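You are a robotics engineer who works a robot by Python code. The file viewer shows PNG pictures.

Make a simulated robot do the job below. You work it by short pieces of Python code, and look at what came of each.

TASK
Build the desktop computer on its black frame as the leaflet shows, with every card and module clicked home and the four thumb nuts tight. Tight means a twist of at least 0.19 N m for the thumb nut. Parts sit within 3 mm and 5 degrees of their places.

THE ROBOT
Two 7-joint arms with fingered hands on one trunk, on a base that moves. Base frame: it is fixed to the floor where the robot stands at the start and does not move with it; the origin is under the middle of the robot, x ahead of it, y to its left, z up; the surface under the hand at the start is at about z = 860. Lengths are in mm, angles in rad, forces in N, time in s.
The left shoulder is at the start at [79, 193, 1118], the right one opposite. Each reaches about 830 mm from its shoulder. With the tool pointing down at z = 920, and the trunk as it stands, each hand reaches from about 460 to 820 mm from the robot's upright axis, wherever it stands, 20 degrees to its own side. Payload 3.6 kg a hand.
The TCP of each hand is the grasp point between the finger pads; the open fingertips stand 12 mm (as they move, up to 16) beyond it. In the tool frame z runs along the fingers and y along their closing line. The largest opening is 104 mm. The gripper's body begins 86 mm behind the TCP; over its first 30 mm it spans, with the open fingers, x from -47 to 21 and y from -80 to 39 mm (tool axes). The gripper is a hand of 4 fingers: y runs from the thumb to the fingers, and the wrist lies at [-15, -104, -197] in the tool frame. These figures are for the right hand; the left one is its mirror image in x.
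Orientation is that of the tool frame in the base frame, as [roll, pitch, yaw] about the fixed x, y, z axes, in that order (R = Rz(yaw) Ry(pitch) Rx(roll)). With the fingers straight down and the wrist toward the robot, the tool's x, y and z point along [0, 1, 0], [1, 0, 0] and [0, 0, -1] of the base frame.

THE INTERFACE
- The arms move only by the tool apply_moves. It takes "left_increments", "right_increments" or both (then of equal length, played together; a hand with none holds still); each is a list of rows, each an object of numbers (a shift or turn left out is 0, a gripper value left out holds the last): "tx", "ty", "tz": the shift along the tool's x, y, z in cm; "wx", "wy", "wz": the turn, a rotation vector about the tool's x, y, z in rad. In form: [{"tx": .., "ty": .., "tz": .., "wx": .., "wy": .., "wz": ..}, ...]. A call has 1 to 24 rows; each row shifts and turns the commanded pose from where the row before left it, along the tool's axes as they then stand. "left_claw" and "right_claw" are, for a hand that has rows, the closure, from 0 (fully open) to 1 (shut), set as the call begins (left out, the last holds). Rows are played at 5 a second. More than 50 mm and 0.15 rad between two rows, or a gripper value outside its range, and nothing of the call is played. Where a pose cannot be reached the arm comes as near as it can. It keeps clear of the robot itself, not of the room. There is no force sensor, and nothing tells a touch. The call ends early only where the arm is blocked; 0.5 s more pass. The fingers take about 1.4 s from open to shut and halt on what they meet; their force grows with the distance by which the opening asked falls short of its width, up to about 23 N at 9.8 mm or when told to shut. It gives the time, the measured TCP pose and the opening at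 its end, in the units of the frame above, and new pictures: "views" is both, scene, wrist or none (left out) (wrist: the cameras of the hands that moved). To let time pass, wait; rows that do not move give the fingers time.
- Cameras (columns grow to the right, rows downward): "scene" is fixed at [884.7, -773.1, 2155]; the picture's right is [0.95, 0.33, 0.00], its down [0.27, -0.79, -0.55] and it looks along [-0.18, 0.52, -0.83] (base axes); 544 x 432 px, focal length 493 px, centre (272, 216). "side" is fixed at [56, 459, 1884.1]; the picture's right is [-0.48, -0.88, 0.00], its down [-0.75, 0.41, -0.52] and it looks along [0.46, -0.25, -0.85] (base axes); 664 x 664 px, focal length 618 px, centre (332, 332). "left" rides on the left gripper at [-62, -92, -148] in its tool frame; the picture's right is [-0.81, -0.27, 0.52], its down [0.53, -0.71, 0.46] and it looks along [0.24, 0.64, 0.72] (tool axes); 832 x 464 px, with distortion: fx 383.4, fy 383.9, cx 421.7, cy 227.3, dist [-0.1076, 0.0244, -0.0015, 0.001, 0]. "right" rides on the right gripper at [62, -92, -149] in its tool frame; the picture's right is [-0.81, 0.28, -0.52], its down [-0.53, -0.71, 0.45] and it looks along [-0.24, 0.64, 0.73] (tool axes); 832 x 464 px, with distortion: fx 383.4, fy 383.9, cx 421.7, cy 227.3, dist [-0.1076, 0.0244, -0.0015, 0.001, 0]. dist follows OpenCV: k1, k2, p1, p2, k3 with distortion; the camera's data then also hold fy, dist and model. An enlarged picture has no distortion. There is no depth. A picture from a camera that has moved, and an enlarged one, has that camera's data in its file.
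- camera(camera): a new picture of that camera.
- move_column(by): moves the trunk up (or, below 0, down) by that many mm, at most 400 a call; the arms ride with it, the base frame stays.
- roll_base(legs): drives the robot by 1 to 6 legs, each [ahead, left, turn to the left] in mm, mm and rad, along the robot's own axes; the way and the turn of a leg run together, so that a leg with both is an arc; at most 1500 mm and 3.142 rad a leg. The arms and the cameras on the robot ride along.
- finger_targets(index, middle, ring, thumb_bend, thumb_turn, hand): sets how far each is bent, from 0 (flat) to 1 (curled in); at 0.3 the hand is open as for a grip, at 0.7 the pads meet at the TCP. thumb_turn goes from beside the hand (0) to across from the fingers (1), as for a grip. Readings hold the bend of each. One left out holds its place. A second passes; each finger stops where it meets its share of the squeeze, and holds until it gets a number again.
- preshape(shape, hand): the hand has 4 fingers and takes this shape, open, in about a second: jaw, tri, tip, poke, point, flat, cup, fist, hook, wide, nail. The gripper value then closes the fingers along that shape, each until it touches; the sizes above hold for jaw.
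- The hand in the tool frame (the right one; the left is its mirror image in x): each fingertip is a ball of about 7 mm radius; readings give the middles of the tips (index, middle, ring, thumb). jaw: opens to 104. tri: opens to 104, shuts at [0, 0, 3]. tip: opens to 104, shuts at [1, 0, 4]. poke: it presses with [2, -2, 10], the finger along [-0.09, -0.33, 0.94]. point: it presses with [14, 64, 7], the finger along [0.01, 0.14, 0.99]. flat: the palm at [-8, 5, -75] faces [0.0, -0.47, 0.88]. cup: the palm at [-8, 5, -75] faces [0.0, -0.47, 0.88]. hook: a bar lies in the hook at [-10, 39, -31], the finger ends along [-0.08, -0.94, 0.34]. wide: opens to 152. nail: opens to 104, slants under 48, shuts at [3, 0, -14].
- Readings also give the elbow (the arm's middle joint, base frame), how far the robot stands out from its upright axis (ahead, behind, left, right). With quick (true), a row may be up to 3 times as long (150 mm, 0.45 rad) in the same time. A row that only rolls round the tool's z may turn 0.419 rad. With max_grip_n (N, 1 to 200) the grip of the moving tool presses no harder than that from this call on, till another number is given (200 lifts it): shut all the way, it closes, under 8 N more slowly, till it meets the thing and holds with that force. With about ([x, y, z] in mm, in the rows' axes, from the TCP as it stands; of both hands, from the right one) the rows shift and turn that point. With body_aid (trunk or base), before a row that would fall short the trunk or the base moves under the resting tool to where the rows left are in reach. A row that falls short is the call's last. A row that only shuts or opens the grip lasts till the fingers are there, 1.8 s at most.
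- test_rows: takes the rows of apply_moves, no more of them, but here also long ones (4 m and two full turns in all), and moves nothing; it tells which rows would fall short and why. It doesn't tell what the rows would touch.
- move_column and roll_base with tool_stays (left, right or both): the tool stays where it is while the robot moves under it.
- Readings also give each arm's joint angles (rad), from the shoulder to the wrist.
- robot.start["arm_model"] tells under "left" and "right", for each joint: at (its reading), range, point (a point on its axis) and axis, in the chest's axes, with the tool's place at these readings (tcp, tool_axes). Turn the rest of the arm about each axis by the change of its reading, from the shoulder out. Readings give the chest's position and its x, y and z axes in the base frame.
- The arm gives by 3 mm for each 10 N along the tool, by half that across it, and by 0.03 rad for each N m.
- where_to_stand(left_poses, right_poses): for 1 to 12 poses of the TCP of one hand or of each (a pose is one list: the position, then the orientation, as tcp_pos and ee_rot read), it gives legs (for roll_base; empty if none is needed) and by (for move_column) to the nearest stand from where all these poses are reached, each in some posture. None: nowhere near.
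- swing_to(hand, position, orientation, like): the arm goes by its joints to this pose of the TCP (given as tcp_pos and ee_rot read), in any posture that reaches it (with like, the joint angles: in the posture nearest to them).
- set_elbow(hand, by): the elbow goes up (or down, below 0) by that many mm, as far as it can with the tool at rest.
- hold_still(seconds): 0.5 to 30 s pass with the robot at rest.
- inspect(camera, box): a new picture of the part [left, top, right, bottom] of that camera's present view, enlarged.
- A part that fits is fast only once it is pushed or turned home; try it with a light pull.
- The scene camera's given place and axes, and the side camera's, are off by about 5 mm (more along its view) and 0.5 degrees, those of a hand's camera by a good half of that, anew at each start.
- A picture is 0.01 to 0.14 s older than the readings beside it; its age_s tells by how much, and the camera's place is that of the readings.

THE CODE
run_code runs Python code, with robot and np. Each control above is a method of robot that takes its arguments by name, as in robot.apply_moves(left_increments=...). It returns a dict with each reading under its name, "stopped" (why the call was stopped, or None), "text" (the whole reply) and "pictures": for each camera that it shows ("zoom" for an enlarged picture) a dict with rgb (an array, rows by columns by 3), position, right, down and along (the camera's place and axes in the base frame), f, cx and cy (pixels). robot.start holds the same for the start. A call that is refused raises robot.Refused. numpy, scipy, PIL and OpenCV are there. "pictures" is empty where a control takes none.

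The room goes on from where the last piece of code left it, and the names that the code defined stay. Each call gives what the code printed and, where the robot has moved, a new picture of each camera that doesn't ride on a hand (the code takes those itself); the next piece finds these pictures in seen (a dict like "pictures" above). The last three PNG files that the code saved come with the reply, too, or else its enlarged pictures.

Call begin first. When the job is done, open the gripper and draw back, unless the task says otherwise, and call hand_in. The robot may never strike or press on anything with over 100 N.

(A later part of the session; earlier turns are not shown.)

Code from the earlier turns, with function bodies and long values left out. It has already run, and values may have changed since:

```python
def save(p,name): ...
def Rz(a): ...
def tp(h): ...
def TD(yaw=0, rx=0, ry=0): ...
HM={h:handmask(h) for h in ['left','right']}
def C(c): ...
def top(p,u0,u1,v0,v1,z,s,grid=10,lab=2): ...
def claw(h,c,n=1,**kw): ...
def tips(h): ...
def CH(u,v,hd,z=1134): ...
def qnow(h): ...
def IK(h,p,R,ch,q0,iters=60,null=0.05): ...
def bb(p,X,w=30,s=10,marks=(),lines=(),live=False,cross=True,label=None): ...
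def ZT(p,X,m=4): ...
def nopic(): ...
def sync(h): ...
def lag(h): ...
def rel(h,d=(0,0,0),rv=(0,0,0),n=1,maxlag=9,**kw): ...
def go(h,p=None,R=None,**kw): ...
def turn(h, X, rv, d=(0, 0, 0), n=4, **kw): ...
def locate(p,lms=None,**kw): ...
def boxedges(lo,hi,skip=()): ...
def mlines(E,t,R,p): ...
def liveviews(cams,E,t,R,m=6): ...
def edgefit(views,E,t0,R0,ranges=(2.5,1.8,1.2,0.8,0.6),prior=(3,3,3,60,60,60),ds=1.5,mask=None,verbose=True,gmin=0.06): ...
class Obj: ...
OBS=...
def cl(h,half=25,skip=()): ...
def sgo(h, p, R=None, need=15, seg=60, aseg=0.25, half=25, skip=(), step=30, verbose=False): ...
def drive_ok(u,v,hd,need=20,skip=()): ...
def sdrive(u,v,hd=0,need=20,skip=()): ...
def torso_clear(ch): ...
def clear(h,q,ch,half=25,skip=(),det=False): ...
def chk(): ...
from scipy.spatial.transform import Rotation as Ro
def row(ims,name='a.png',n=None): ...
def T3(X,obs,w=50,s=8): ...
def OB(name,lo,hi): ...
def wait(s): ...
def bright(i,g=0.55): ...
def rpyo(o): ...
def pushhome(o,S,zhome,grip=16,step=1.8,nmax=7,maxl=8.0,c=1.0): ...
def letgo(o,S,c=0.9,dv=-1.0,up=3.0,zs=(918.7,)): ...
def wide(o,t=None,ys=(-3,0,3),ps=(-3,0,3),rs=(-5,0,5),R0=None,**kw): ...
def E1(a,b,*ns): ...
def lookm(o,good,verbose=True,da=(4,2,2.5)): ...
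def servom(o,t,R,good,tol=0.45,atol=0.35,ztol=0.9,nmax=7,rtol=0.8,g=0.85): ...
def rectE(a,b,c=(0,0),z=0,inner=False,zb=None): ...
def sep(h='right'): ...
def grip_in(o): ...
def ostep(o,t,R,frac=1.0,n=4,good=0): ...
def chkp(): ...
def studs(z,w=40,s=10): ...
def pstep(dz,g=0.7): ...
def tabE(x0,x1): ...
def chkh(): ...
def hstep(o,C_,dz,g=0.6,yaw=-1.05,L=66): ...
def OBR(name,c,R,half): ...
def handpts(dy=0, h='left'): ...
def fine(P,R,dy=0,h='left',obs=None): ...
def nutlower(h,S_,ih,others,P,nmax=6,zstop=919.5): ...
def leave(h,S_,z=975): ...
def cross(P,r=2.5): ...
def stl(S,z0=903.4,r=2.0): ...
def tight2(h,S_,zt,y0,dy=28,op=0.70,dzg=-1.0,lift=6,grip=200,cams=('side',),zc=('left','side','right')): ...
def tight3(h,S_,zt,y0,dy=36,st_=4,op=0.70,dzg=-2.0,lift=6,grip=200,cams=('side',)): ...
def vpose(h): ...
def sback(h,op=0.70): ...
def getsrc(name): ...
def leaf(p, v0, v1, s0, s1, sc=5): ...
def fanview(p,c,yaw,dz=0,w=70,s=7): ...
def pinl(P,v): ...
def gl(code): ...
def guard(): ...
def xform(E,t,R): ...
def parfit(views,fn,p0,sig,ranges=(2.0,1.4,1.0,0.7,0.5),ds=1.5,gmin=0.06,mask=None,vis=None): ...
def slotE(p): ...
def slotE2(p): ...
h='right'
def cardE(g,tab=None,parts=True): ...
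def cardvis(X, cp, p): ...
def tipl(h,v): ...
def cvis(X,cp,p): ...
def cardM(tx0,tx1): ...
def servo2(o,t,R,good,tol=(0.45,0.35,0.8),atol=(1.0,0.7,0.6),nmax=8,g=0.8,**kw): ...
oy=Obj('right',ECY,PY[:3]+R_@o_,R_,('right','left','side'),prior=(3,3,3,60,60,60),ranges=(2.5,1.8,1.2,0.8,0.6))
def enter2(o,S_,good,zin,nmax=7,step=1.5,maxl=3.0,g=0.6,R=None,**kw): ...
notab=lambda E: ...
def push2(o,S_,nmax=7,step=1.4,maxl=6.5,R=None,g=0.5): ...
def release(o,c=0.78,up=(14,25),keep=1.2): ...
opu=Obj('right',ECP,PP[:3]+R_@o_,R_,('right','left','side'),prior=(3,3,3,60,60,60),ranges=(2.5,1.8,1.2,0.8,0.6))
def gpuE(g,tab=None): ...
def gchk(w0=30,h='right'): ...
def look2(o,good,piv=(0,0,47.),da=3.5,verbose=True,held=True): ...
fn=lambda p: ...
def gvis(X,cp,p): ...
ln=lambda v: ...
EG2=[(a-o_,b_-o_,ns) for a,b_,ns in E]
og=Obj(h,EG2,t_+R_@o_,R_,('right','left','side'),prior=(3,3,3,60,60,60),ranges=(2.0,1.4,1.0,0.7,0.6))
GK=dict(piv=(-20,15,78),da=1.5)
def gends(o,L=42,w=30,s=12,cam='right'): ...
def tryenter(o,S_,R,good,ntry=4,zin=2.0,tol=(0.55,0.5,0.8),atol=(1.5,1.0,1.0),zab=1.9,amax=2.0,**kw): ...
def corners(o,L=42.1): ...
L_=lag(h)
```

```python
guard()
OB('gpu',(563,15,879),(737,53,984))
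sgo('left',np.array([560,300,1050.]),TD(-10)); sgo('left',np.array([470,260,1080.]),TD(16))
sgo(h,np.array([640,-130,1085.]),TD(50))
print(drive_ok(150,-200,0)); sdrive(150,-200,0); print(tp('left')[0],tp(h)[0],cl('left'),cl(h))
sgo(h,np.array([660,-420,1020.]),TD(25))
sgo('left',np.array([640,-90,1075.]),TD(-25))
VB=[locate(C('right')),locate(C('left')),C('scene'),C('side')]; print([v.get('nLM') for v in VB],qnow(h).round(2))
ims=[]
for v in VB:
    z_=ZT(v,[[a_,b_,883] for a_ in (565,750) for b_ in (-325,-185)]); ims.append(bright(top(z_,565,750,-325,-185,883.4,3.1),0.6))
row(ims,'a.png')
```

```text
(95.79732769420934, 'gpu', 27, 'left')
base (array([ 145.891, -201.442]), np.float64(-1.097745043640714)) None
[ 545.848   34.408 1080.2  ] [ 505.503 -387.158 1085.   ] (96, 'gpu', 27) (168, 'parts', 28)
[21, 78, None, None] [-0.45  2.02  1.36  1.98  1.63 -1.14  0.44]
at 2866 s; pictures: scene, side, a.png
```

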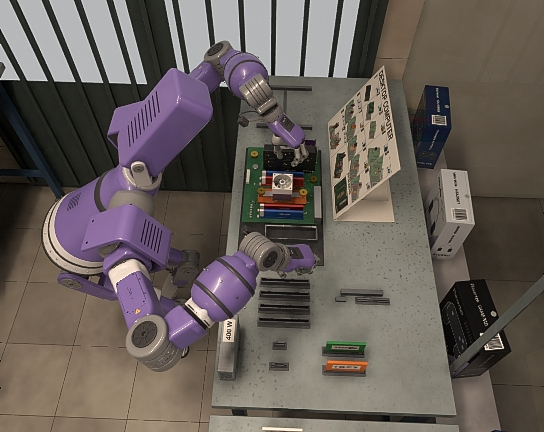

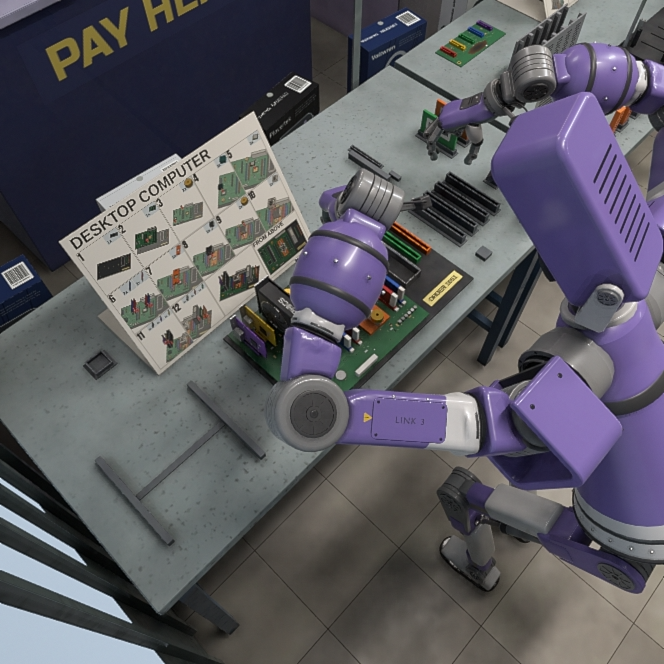

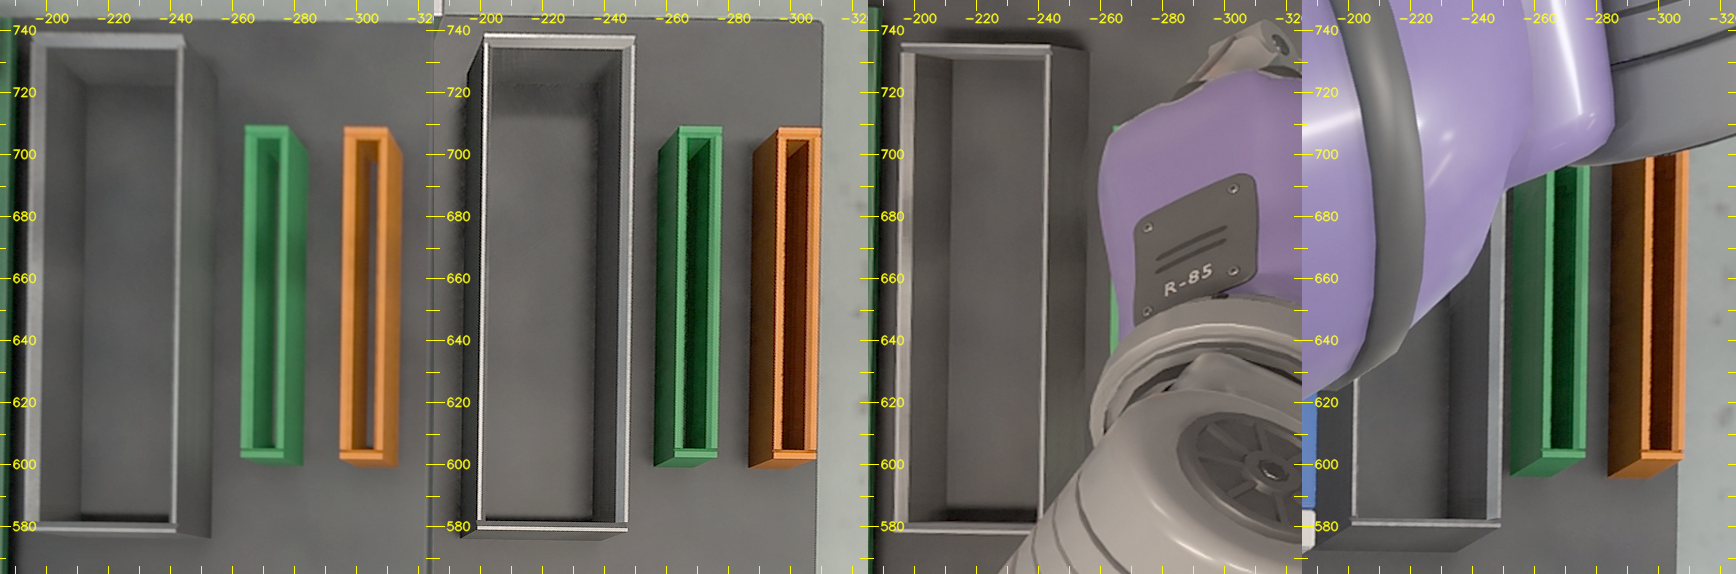

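```python
BOX=[[a_,b_,c_] for a_ in (570,745) for b_ in (-320,-190) for c_ in (865,892)]
BV={k:[ZT(v,[[a_,b_,c_] for a_ in us for b_ in vs for c_ in (865,892)]) for v in VB[:2]] for k,(us,vs) in {'psu':((570,745),(-252,-190)),'ssd':((595,715),(-316,-256))}.items()}
sgo(h,np.array([700,-520,1060.]),TD(-10))
sgo('left',np.array([560,120,1090.]),TD(-10))
ps,pd=C('scene'),C('side')
for k,(us,vs) in {'psu':((570,745),(-252,-190)),'ssd':((595,715),(-316,-256))}.items():
    BV[k]+=[ZT(v,[[a_,b_,c_] for a_ in us for b_ in vs for c_ in (865,892)]) for v in (ps,pd)]
def bayE(p):
    u,v,z,L,Wd,yaw,zb=p; return xform(boxedges((-L/2,-Wd/2,zb-z),(L/2,Wd/2,0)),np.array([u,v,z]),Rz(yaw))
BAY={}; ims=[]
for nm,k,p0 in (('psu','psu',(657,-222,888.5,157,48,-0.9,867)),('green','ssd',(655,-270.3,883.4,107,13.8,-0.9,867)),('orange','ssd',(654.8,-302,883.4,107,13.8,-0.9,867))):
    res=[]
    for dz in (-1,0,1):
        p,inl,n=parfit(BV[k],bayE,np.array(p0)+[0,0,dz,0,0,0,0],(2,2,2,3,2,1,1),ranges=(1.6,1.2,0.8,0.6,0.5)); res.append((inl,p)); print(nm,p.round(2),inl,n)
    BAY[nm]=p=max(res,key=lambda r:r[0])[1]
    for s_ in (-1,1):
        for v in BV[k]: ims.append(bright(bb(v,np.array([p[0]+s_*(p[3]/2-8),p[1],p[2]-4]),66 if k=='psu' else 33,3.3 if k=='psu' else 6.6,lines=mlines(bayE(p),np.zeros(3),np.eye(3),v),cross=False),0.55))
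row(ims[:8],'a.png',8); row(ims[8:],'b.png',8)
```

```text
psu [ 656.6  -222.34  889.44  157.24   47.8    -0.86  867.53] 1526 1541
psu [ 656.6  -222.34  889.44  157.23   47.8    -0.86  867.53] 1527 1541
psu [ 656.6  -222.34  889.44  157.24   47.8    -0.86  867.53] 1526 1540
green [ 655.9  -270.3   883.43  106.8    13.7    -0.84  867.52] 974 979
green [ 655.91 -270.3   883.43  106.8    13.7    -0.84  867.51] 978 979
green [ 655.9  -270.29  883.45  106.81   13.69   -0.85  867.52] 976 979
orange [ 655.47 -302.24  883.31  106.8    13.68   -0.87  867.48] 938 948
orange [ 655.47 -302.24  883.31  106.8    13.68   -0.87  867.48] 937 948
orange [ 655.47 -302.24  883.32  106.79   13.68   -0.87  867.48] 937 948
at 2874 s; pictures: scene, side, a.png, b.png
```

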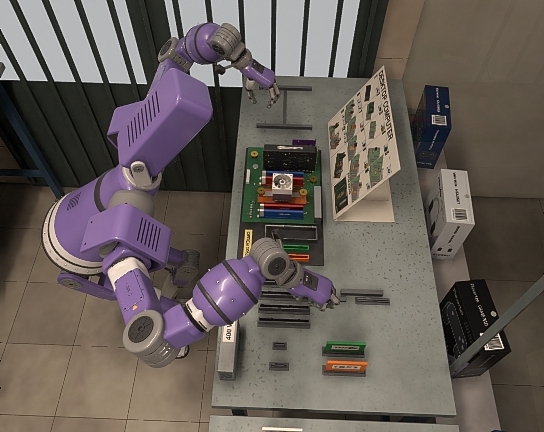

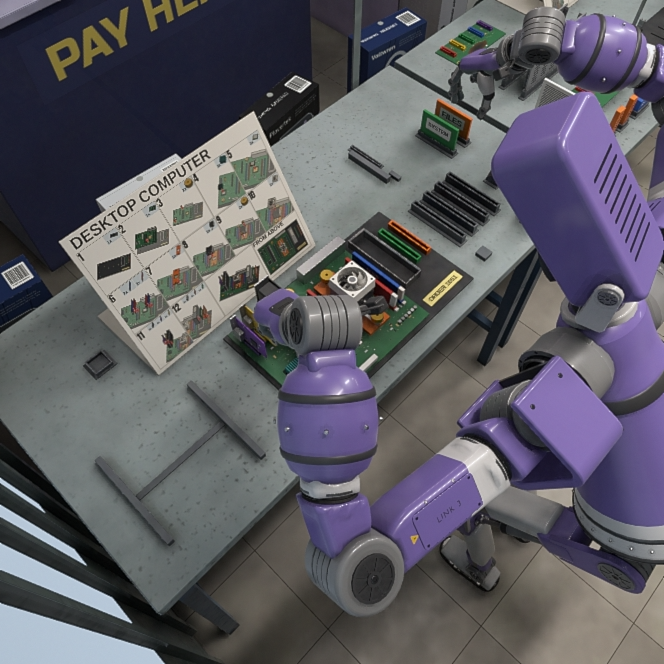

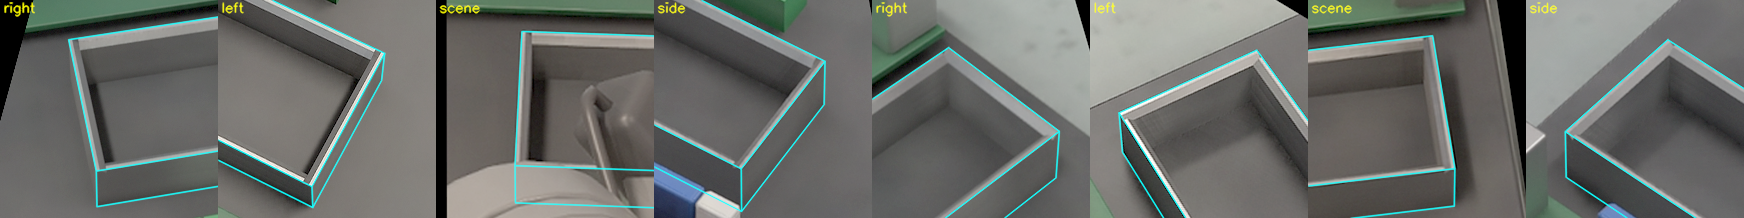

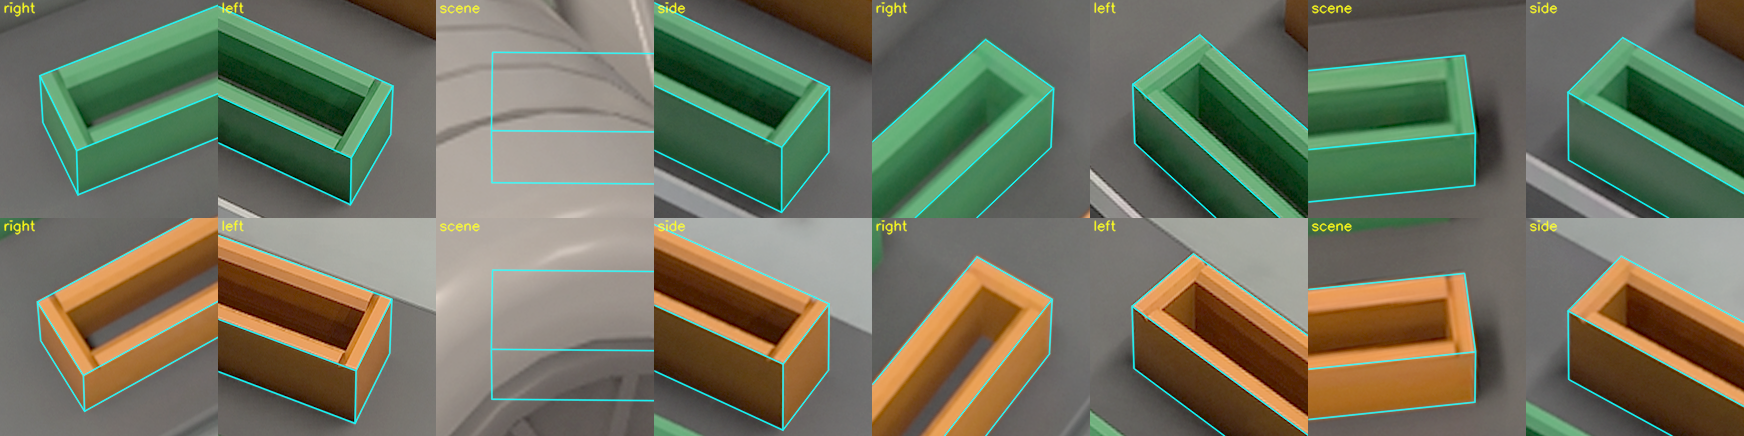

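```python
sgo(h,np.array([690,-660,1070.]),TD(20))
VP=[locate(C('right')),C('scene'),C('side')]; print(VP[0]['nLM'],qnow(h).round(2))
save(VP[0]['rgb'],'c.png')
Xs=np.array([795,-606,900.])
row([bright(bb(v,Xs,150,3.8,live=True,cross=False),0.7) for v in VP],'a.png')
Xq=np.array([490,-565,900.])
row([bright(bb(v,Xq,190,3,live=True,cross=False),0.7) for v in VP],'b.png')
```

```text
2 [-0.44  1.91  1.43  1.26  1.83 -1.37 -0.32]
at 2876 s; pictures: scene, side, c.png, a.png, b.png
```

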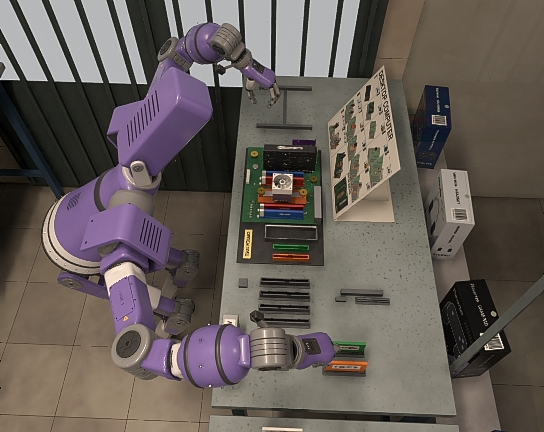

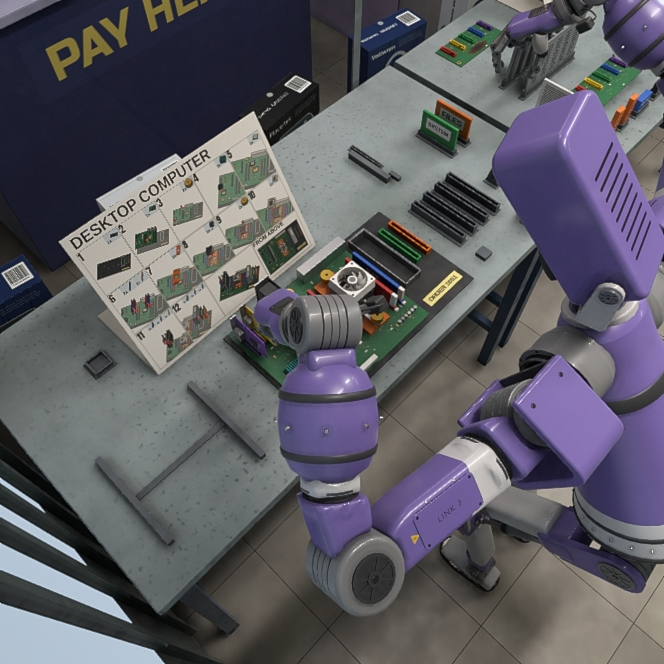

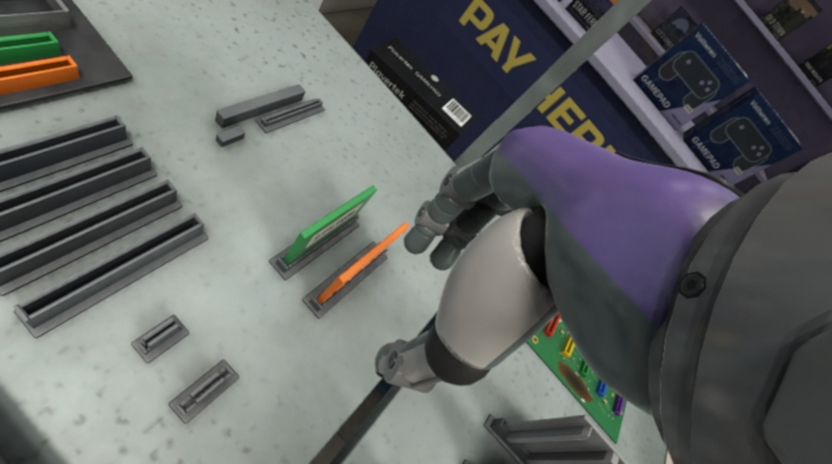

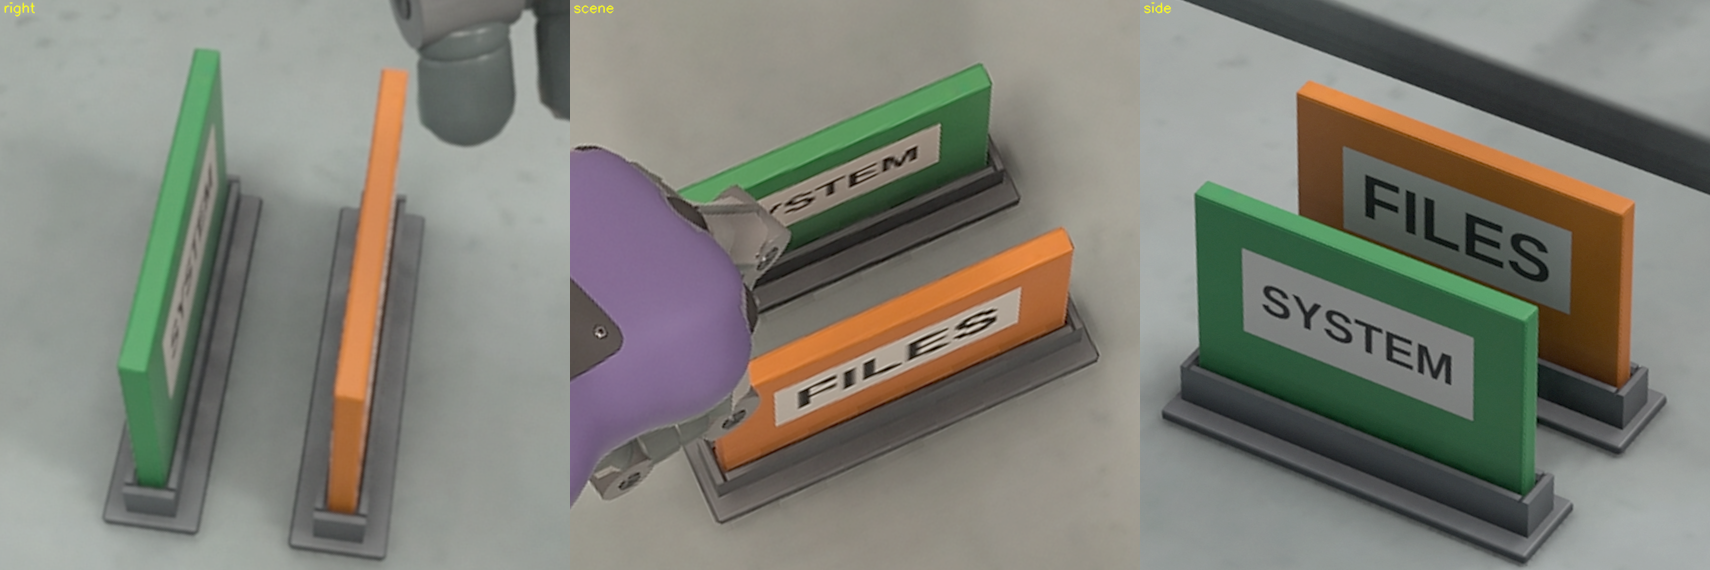

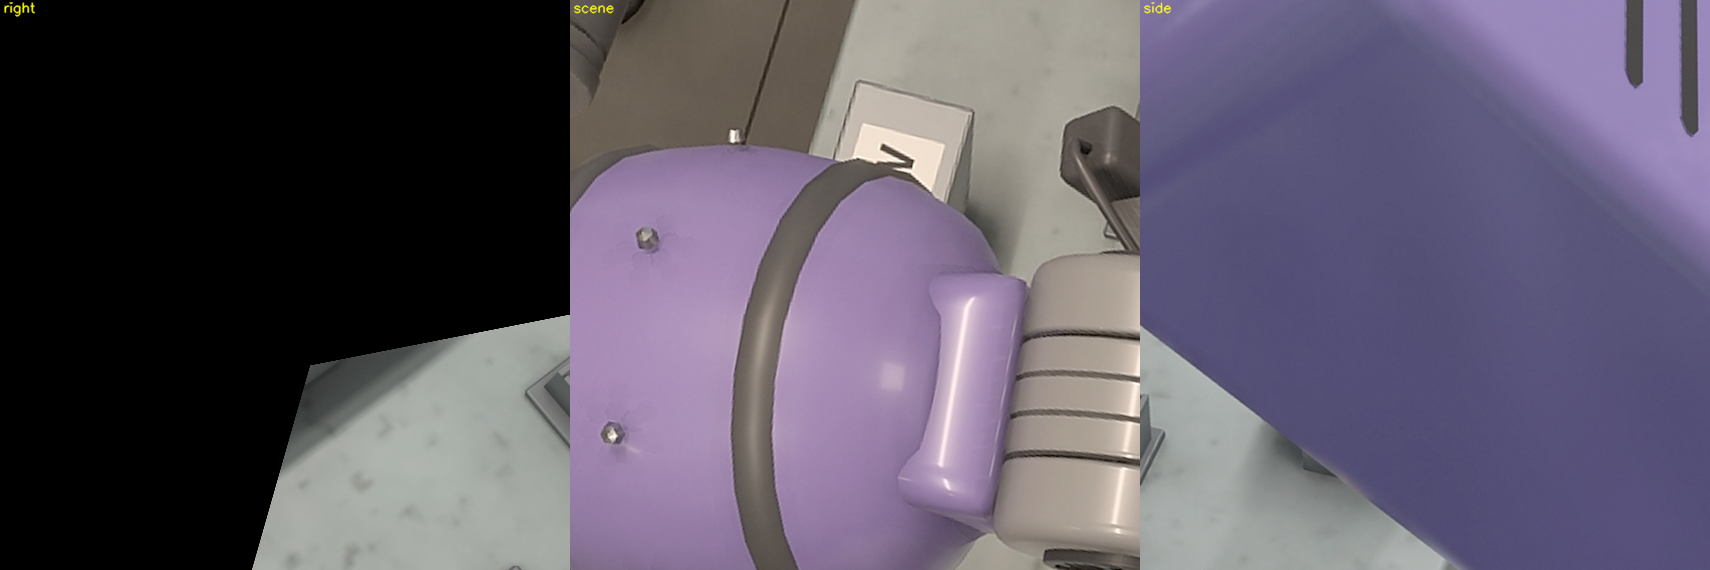

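```python
pr,ps,pd=VP; SSD={}
for nm,(n1,n2,f1,f2) in {'green':((135,369),(392,311),(206,50),(62,186)),'orange':((349,395),(487,206),(394,70),(164,88))}.items():
    A_,e1=T3(Xs,[(pr,n1),(pd,n2)],150,3.8); B_,e2=T3(Xs,[(pr,f1),(pd,f2)],150,3.8); print(nm,A_.round(1),e1,B_.round(1),e2); SSD[nm]=(A_+B_)/2
def ssdE(g,hb=None):
    L,t,H,lx,lz0,lz1=g; H=hb or H
    E=boxedges((-L/2,-t/2,-H),(L/2,t/2,0),skip=('z-',) if hb else ())
    for s in (-1,1):
        c=[(-lx,s*t/2,lz0),(lx,s*t/2,lz0),(lx,s*t/2,lz1),(-lx,s*t/2,lz1)]
        E+=[E1(c[i],c[(i+1)%4],(0,s,0)) for i in range(4)]
    return E
fn=lambda p: xform(ssdE(p[6:],hb=50),p[:3],Ro.from_euler('xyz',p[3:6],degrees=True).as_matrix())
ims=[]; SSP={}
for nm in SSD:
    V=[ZT(v,[SSD[nm]+[a_*56,b_*10,c_] for a_ in(-1,1) for b_ in(-1,1) for c_ in (-70,8)]) for v in VP]
    p,inl,n=parfit(V,fn,np.r_[SSD[nm],0,0,-0.9,99.5,6.9,70,34,-42,-13],(2,2,2,2,1,1,1,0.5,0.1,2,3,3),ranges=(3,2,1.4,1,0.7,0.5)); print(nm,p.round(2),inl,n); SSP[nm]=p
    ims+=[bright(bb(v,p[:3]-[0,0,30],125,2.3,lines=mlines(fn(p),np.zeros(3),np.eye(3),v),cross=False),0.7) for v in V]
row(ims,'a.png')
```

```text
green [ 747.  -577.8  931.5] [0.27, 0.27] [ 845.7 -578.1  932. ] [0.22, 0.22]
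orange [ 746.6 -627.1  931.5] [0.21, 0.21] [ 845.3 -628.2  931.3] [0.21, 0.21]
green [ 796.37 -577.51  931.65   -0.44   -0.32   -0.67   99.18    6.74   70.     34.75  -40.55  -12.06] 768 867
orange [ 795.48 -627.99  931.5     0.63   -0.69   -0.09   98.47    7.54   70.     34.77  -41.24  -11.89] 489 537
at 2876 s; pictures: a.png
```

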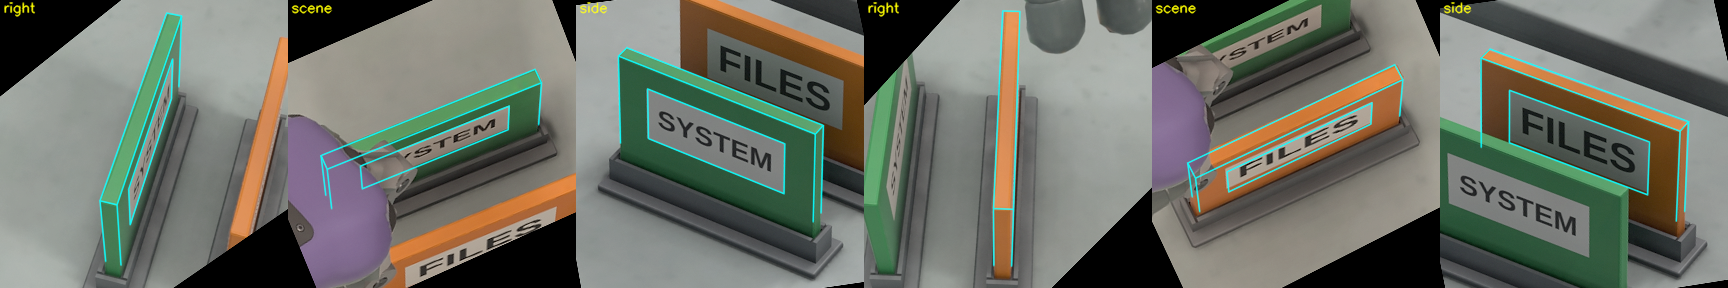

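```python
q0=qnow(h)
for (u,v,hd) in ((238,-450,28),(200,-450,25),(200,-480,20),(170,-430,25),(200,-420,30),(180,-400,20),(160,-450,15)):
    ch=CH(u,v,hd,1100); out=[]
    for P in ((796,-628,921),(796,-628,1010),(656,-270,1020),(656,-270,927),(657,-222,935)):
        q,e_,m,_=IK('right',np.array(P,float),TD(89),ch,q0,70); out.append((round(e_),round(float(m),2),q[[1,5]].round(2).tolist(),round(clear('right',q,ch,25,('board','ssd')))))
    print((u,v,hd),out,torso_clear(ch))
print(OBS.keys())
nopic()
```

```text
(238, -450, 28) [(0, 0.61, [1.45, -1.4], 70), (0, 0.42, [1.53, -1.59], 94), (0, 0.23, [2.34, -0.93], 114), (0, 0.23, [2.34, -0.73], 52), (0, 0.09, [2.48, -0.79], 19)] 150.0
(200, -450, 25) [(0, 0.65, [1.68, -1.3], 70), (0, 0.5, [1.73, -1.51], 114), (0, 0.16, [2.41, -0.96], 114), (0, 0.16, [2.4, -0.75], 52), (0, 0.02, [2.54, -0.8], 19)] 186.0
(200, -480, 20) [(0, 0.59, [1.87, -1.19], 70), (0, 0.6, [1.91, -1.4], 133), (44, 0.0, [2.56, -0.98], 129), (33, 0.0, [2.56, -0.82], 64), (136, 0.0, [2.56, -0.87], 75)] 182.0
(170, -430, 25) [(0, 0.59, [1.76, -1.34], 70), (0, 0.45, [1.81, -1.55], 121), (0, 0.21, [2.35, -0.98], 114), (0, 0.22, [2.35, -0.75], 52), (0, 0.08, [2.49, -0.8], 19)] 218.0
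(200, -420, 30) [(0, 0.54, [1.48, -1.47], 70), (0, 0.34, [1.56, -1.67], 97), (0, 0.38, [2.19, -0.97], 114), (0, 0.38, [2.19, -0.72], 52), (0, 0.23, [2.33, -0.75], 19)] 193.0
(180, -400, 20) [(0, 0.54, [1.84, -1.36], 70), (0, 0.44, [1.89, -1.57], 125), (0, 0.18, [2.39, -0.98], 114), (0, 0.19, [2.38, -0.76], 52), (0, 0.05, [2.52, -0.8], 19)] 216.0
(160, -450, 15) [(0, 0.42, [2.1, -1.3], 70), (0, 0.42, [2.14, -1.5], 136), (83, 0.0, [2.56, -1.02], 136), (69, 0.0, [2.56, -0.86], 59), (171, 0.0, [2.56, -0.88], 66)] 222.0
dict_keys(['panel', 'prop', 'table', 'fence', 'board', 'pane', 'ram', 'cards', 'ssd', 'ramL', 'ramR', 'parts', 'cool', 'hsink', 'ycard', 'gpuh', 'gpu'])
at 2876 s; pictures: none, as the robot has not moved
```

```python
OB('cards',(600,-630,859),(655,-555,882))
sgo(h,np.array([600,-500,1070.]),TD(30))
sgo('left',np.array([540,20,1095.]),TD(-10))
print(drive_ok(195,-420,28)); sdrive(195,-420,28); print(tp('left')[0],tp(h)[0],cl('left'),cl(h))
claw(h,0.76,max_grip_n=10)
Pg=np.array([795.9,-627.7,931.5-13+3.5])
sgo(h,Pg+[0,0,90],TD(89.1))
sgo(h,Pg+[0,0,30],TD(89.1),skip=('ssd',))
print(tp(h)[0],qnow(h).round(2))
sgo('left',np.array([620,-130,1080.]),TD(-10))
ES=ssdE([99.3,6.9,69.5,34.75,-40.8,-12],hb=50)
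V=liveviews(('right',),ES,np.array([795.9,-627.7,931.5]),Rz(-0.8),m=10); r=edgefit(V,ES,np.array([795.9,-627.7,931.5]),Rz(-0.8),prior=(3,3,0.2,5,1,10),ranges=(3,2,1.4,1,0.7))
row([bright(bb(v,Pg,130,4.2,live=True,cross=False,lines=tipl(h,v)+mlines(ES,r[0],r[1],v)),0.7) for v in (C('right'),locate(C('left')),C('side'))],'a.png')
```

```text
(105.13468510032482, 'parts', 0, 'right')
base (array([ 192.399, -424.953]), np.float64(27.60744049241353)) None
[ 433.047  -44.812 1096.1  ] [ 733.398 -472.456 1069.8  ] (149, 'gpu', 27) (104, 'parts', 0)
[ 797.692 -626.987  955.4  ] [-0.43  1.61  1.22  1.46  2.15 -1.49 -1.11]
fit [ 794.12 -627.48  931.54] rpy [-0.18 -0.   -1.  ] [249] inl 228
at 2894 s; pictures: scene, side, a.png
```

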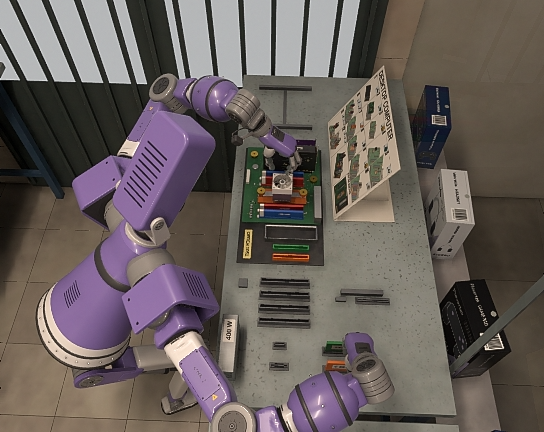

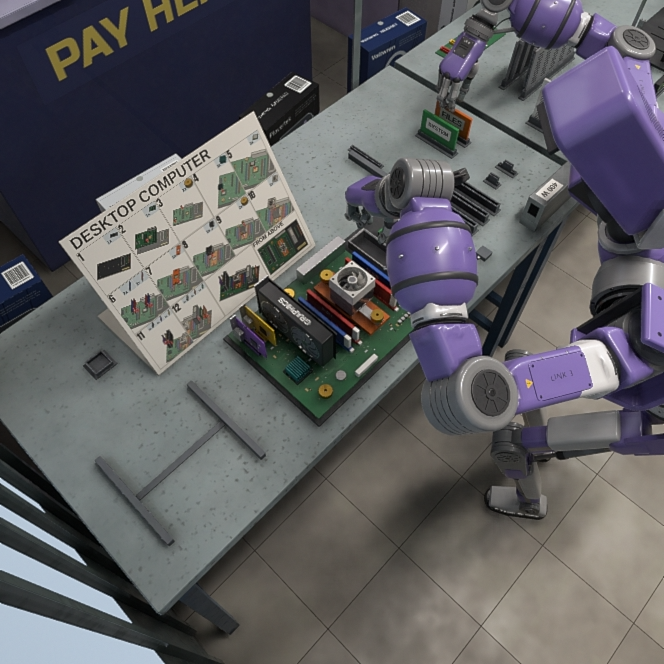

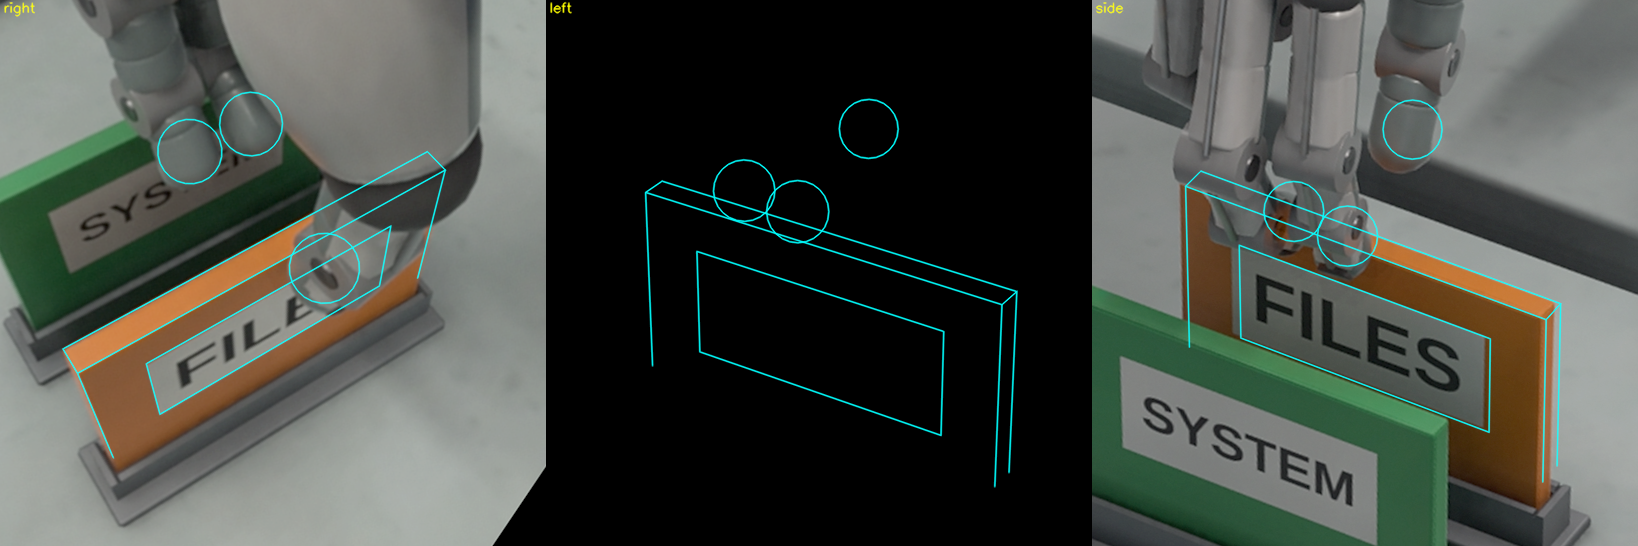

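```python
claw(h,0.81,n=2)
Pk=np.array([794.4,-627.6,922.0])
go(h,Pk+[0,0,16],TD(89.1),step=8); d=Pk+[0,0,16]-tp(h)[0]; print(d)
rel(h,np.r_[0.8*d[:2],Pk[2]-tp(h)[0][2]],n=4); d=Pk-tp(h)[0]; print(d)
if np.linalg.norm(d)>1.8: rel(h,0.7*d,n=2)
print(tp(h)[0]); sync(h); claw(h,1,n=4,max_grip_n=10)
for i in range(2): wait(1.2); print(tips(h)[[0,1,3]].round(1).tolist(),lag(h).round(1))
oo=Obj(h,ES,np.array([795.9,-627.7,931.5]),Rz(-0.8),('right','side'),prior=(3,3,3,60,60,60),ranges=(2.5,1.8,1.2,0.8,0.6))
SK_=dict(piv=(0,0,-13),da=3)
n0=look2(oo,0,held=False); oo.grab(); print(grip_in(oo)); sync(h)
for dz in (4,6,8,10):
    rel(h,(0,0,dz),n=2); look2(oo,0.8*n0,**SK_); print('   ',tips(h)[[0,1,3]].round(1).tolist())
for i in range(2): wait(1.5); look2(oo,0.8*n0,**SK_)
oo.show(dz=-35,w=130,sc=4.5,n=2)
```

```text
[-2.926  1.161 -1.2  ]
[-2.151 -0.983  0.1  ]
[ 795.785 -625.737  920.3  ]
[[9.0, 6.0, 5.2], [-8.0, 7.1, 4.1], [0.1, -9.9, 3.1]] [0.1 0.1 0. ]
[[9.0, 6.0, 5.2], [-8.0, 7.1, 4.1], [0.1, -9.9, 3.1]] [ 0.1 -0.  -0.1]
t [ 795.49 -627.13  931.6 ] rpy [ 0.73  0.31 -0.92] 383  slip [-0.4  0.6  0.1] lag [ 0.1 -0.  -0.1]
[ -8.5   7.2 -16.7   8.5   8.3 -15.6   0.3  -8.8 -14.4]
t [ 795.39 -627.1   935.83] rpy [-0.45 -0.74 -0.66] 410  slip [ 0.6 -0.1 -0.2] lag [-0.9 -0.5  0.1]
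    [[9.0, 6.0, 5.2], [-8.0, 7.1, 4.1], [0.1, -9.9, 3.1]]
t [ 795.61 -626.31  941.58] rpy [-0.27 -0.07 -0.79] 445  slip [-1.2  1.7  1. ] lag [ 0.5 -1.5 -1.2]
    [[9.0, 6.0, 5.2], [-8.0, 7.1, 4.1], [0.1, -9.9, 3.1]]
t [ 794.89 -628.22  948.15] rpy [-0.82 -1.12  0.88] 491  slip [ 0.  -1.1 -2. ] lag [-1.8 -2.5 -0.2]
    [[9.0, 6.0, 5.2], [-8.0, 7.1, 4.1], [0.1, -9.9, 3.1]]
t [ 794.25 -626.45  960.95] rpy [-0.48 -1.11  1.01] 413  slip [-0.2 -0.6  1.4] lag [-0.9 -1.   1.4]
    [[9.0, 6.0, 5.2], [-8.0, 7.1, 4.1], [0.1, -9.9, 3.1]]
t [ 794.36 -625.89  960.65] rpy [-1.84 -1.24  1.2 ] 420  slip [ 0.2  0.5 -0.1] lag [-0.9 -1.1  1.2]
t [ 794.43 -625.34  960.42] rpy [-2.76 -0.88  2.32] 442  slip [ 0.   0.6 -0.3] lag [-0.9 -1.1  1.2]
at 2908 s; pictures: scene, side, a.png
```

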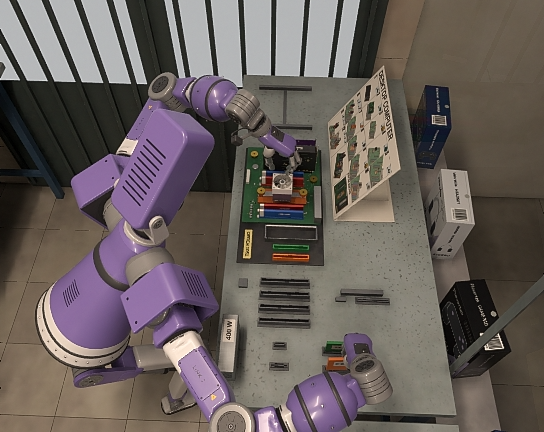

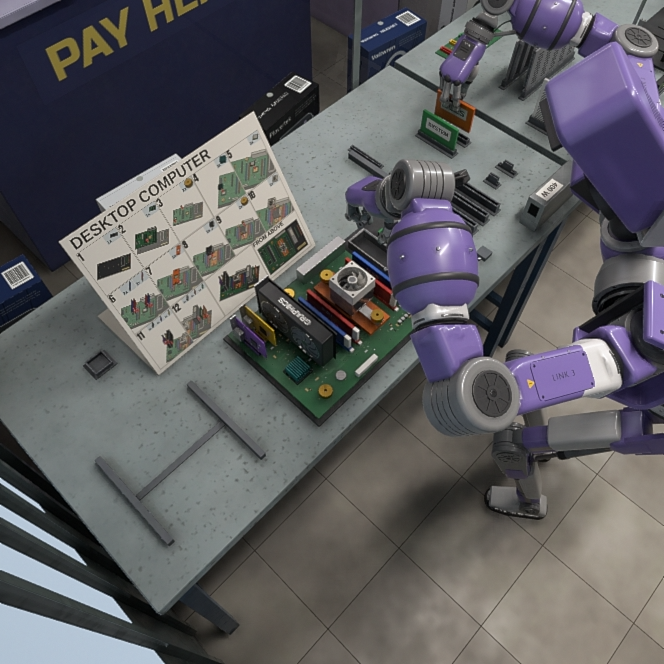

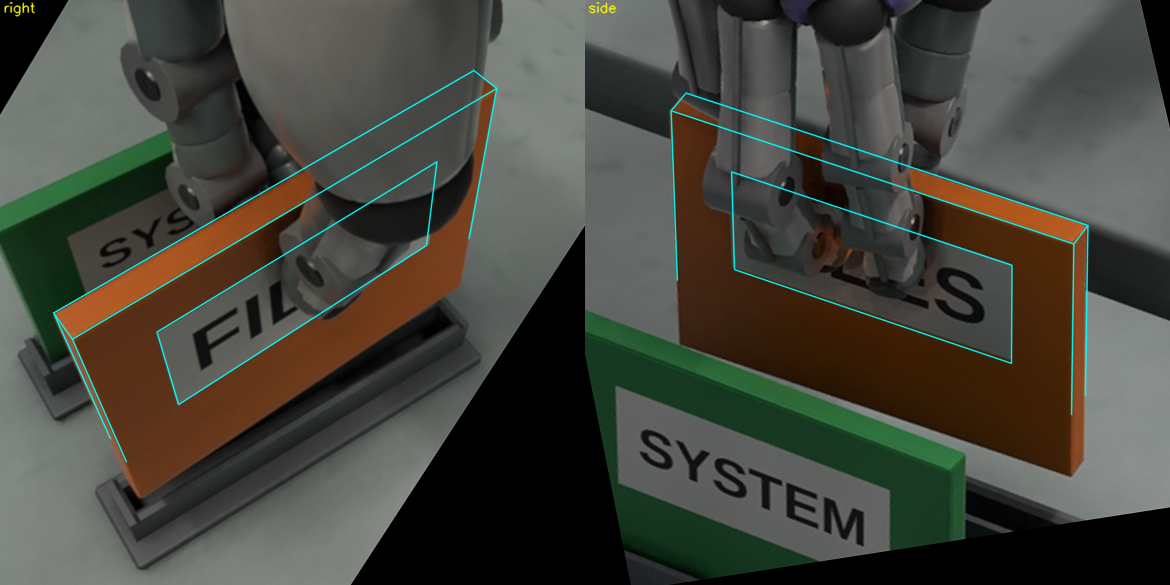

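```python
SO=BAY['orange'][:3].copy(); SG=BAY['green'][:3].copy(); RBY=Rz(-0.86)
sgo(h,np.array([795,-627,1015.]),TD(89),half=55,step=15,skip=('ssd',)); gchk(10)
sgo(h,np.array([720,-450,1015.]),TD(88),half=55,step=20); gchk(10)
sgo('left',np.array([620,-80,1085.]),TD(-15))
sgo(h,np.array([655.5,-300,1000.]),TD(87),half=55,step=20); gchk(10)
sgo(h,np.array([655.5,-300,972.]),TD(87),half=40,step=15,skip=('board',)); gchk(10)
oo.cams=('right','left'); look2(oo,2000,**SK_); print(grip_in(oo))
V=[locate(C('right')),locate(C('left')),C('side'),C('scene')]; print([v.get('nLM') for v in V])
row([bright(bb(v,oo.t-[0,0,45],135,3.2,live=True,cross=False,lines=mlines(ES,oo.t,oo.R,v)),0.7) for v in V],'a.png')
```

```text
sep 16.9 [[9.7, 5.6, 5.4], [-8.6, 8.3, 4.3], [0.1, -9.9, 3.1]] [-0.31  1.67  1.24  1.4   2.16 -1.62 -1.03]
  sep 16.8 [[9.7, 5.6, 5.4], [-7.8, 8.2, 4.0], [0.1, -9.9, 3.1]] [-0.32  1.81  1.24  1.91  2.11 -1.24 -0.48]
  sep 17.0 [[9.7, 5.6, 5.4], [-9.0, 7.7, 4.1], [1.0, -10.3, 2.8]] [-0.39  2.18  1.23  2.06  1.93 -0.91  0.01]
  sep 16.4 [[9.7, 5.6, 5.4], [-9.0, 7.7, 4.1], [0.4, -9.7, 3.0]] [-0.42  2.18  1.18  2.09  1.87 -0.85  0.02]
t [ 654.62 -300.72  982.1 ] rpy [-2.71 -0.3   0.25] 492 multi slip [-0.2 -0.4  0.3] lag [0. 0. 0.]
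[ -9.3   6.8 -16.2   9.5   7.8 -14.9  -0.8  -9.  -14.5]
[68, 84, None, None]
at 2919 s; pictures: scene, side, a.png
```

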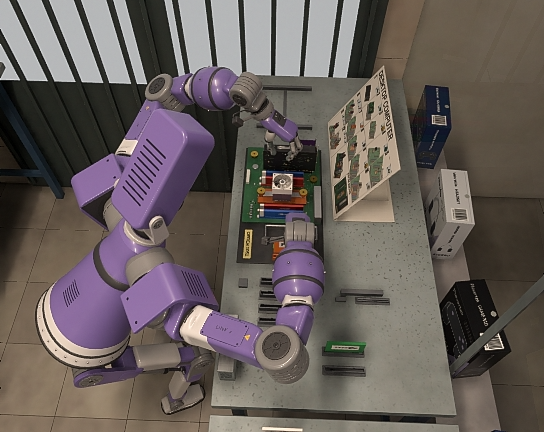

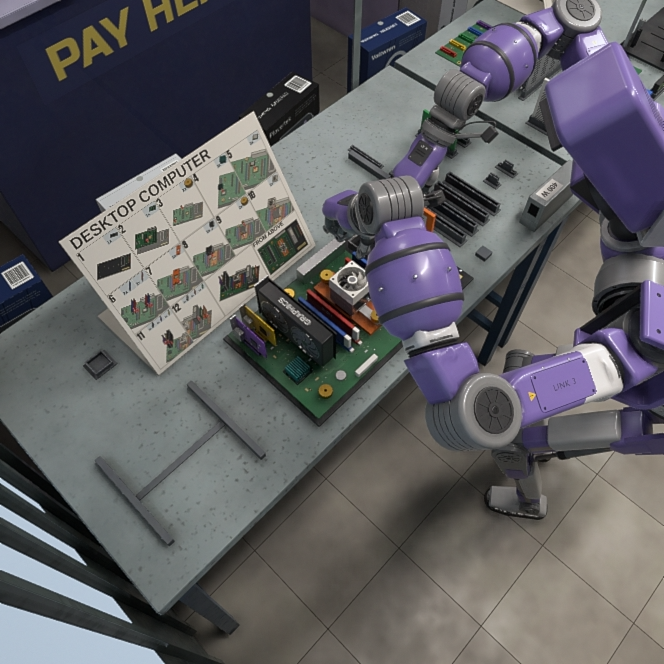

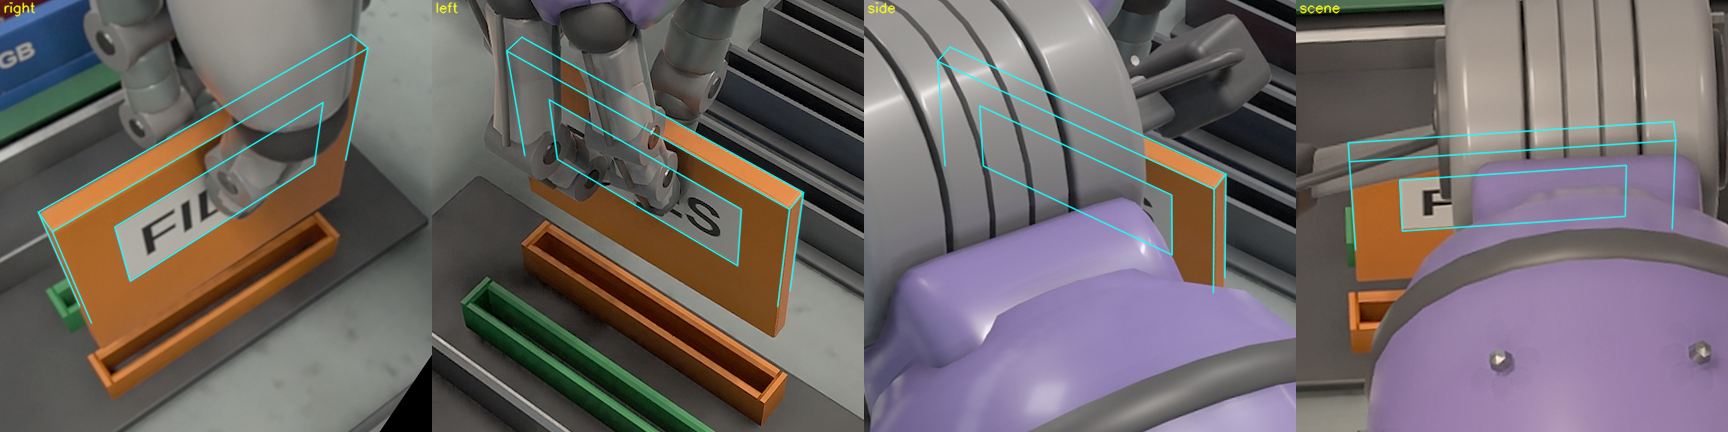

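```python
fn=lambda p: xform(ssdE(p[6:]),p[:3],Ro.from_euler('xyz',p[3:6],degrees=True).as_matrix())
V=liveviews(('right','left'),ssdE([99.3,6.9,69.5,34.75,-40.8,-12]),oo.t,oo.R,m=10)
p,inl,n=parfit(V,fn,np.r_[oo.t,rpyo(oo),99.3,6.9,69.5,34.75,-40.8,-12],(1,1,1,1,1,1,1,0.3,1.5,0.5,0.5,0.5),ranges=(1.8,1.4,1,0.7,0.5)); print(p.round(2),inl,n); GS=p[6:].copy()
R_=Ro.from_euler('xyz',p[3:6],degrees=True).as_matrix(); o_=np.array([0,0,-GS[2]])
ES2=[(a-o_,b_-o_,ns) for a,b_,ns in ssdE(GS)]
oo=Obj(h,ES2,p[:3]+R_@o_,R_,('right','left'),prior=(3,3,3,60,60,60),ranges=(2.2,1.6,1.1,0.8,0.6)); SK2=dict(piv=(0,0,55),da=2.5)
sync(h); n0=look2(oo,0)
oo.move(SO+[0,0,12]-oo.t,rv=Ro.from_matrix(RBY@oo.R.T).as_rotvec(),n=4); look2(oo,0.85*n0,**SK2)
print(servo2(oo,SO+[0,0,7],RBY,0.85*n0,tol=(0.8,0.8,1.2),atol=(1.0,0.7,0.6),nmax=4,**SK2))
def bends(o,nm,L=49,w=34,s=12,cams=('right','left')):
    ims=[]
    for c in cams:
        v=locate(C(c)) if c in HM else C(c)
        for x_ in (-L,L):
            ims.append(bright(bb(v,BAY[nm][:3]+RBY@[x_,0,2],w,s,live=True,lines=mlines(o.E,o.t,o.R,v)+mlines(bayE(BAY[nm]),np.zeros(3),np.eye(3),v),cross=False),0.6))
    return ims
row(bends(oo,'orange'),'a.png')
```

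```text
[ 654.62 -300.8   981.99   -2.74   -0.28    0.2    99.14    6.69   69.5    34.75  -40.71  -12.12] 646 691
t [ 654.95 -304.1   912.61] rpy [-2.75 -0.27  0.19] 662  slip [-0.1 -0.   0.1] lag [0. 0. 0.]
t [ 654.66 -302.6   895.83] rpy [-0.05 -0.09 -0.79] 584  slip [ 0.3 -0.1 -0.1] lag [-0.1 -1.2 -0.8]
t [ 654.65 -301.37  889.81] rpy [-0.1   0.04 -0.79] 629  slip [0.1 0.  0. ] lag [-3.1  0.1  0.3]
t [ 655.76 -302.21  889.55] rpy [-0.09 -0.09 -0.76] 638  slip [ 0.   0.1 -0.1] lag [-1.9  0.6 -0.3]
True
at 2922 s; pictures: scene, side, a.png
```

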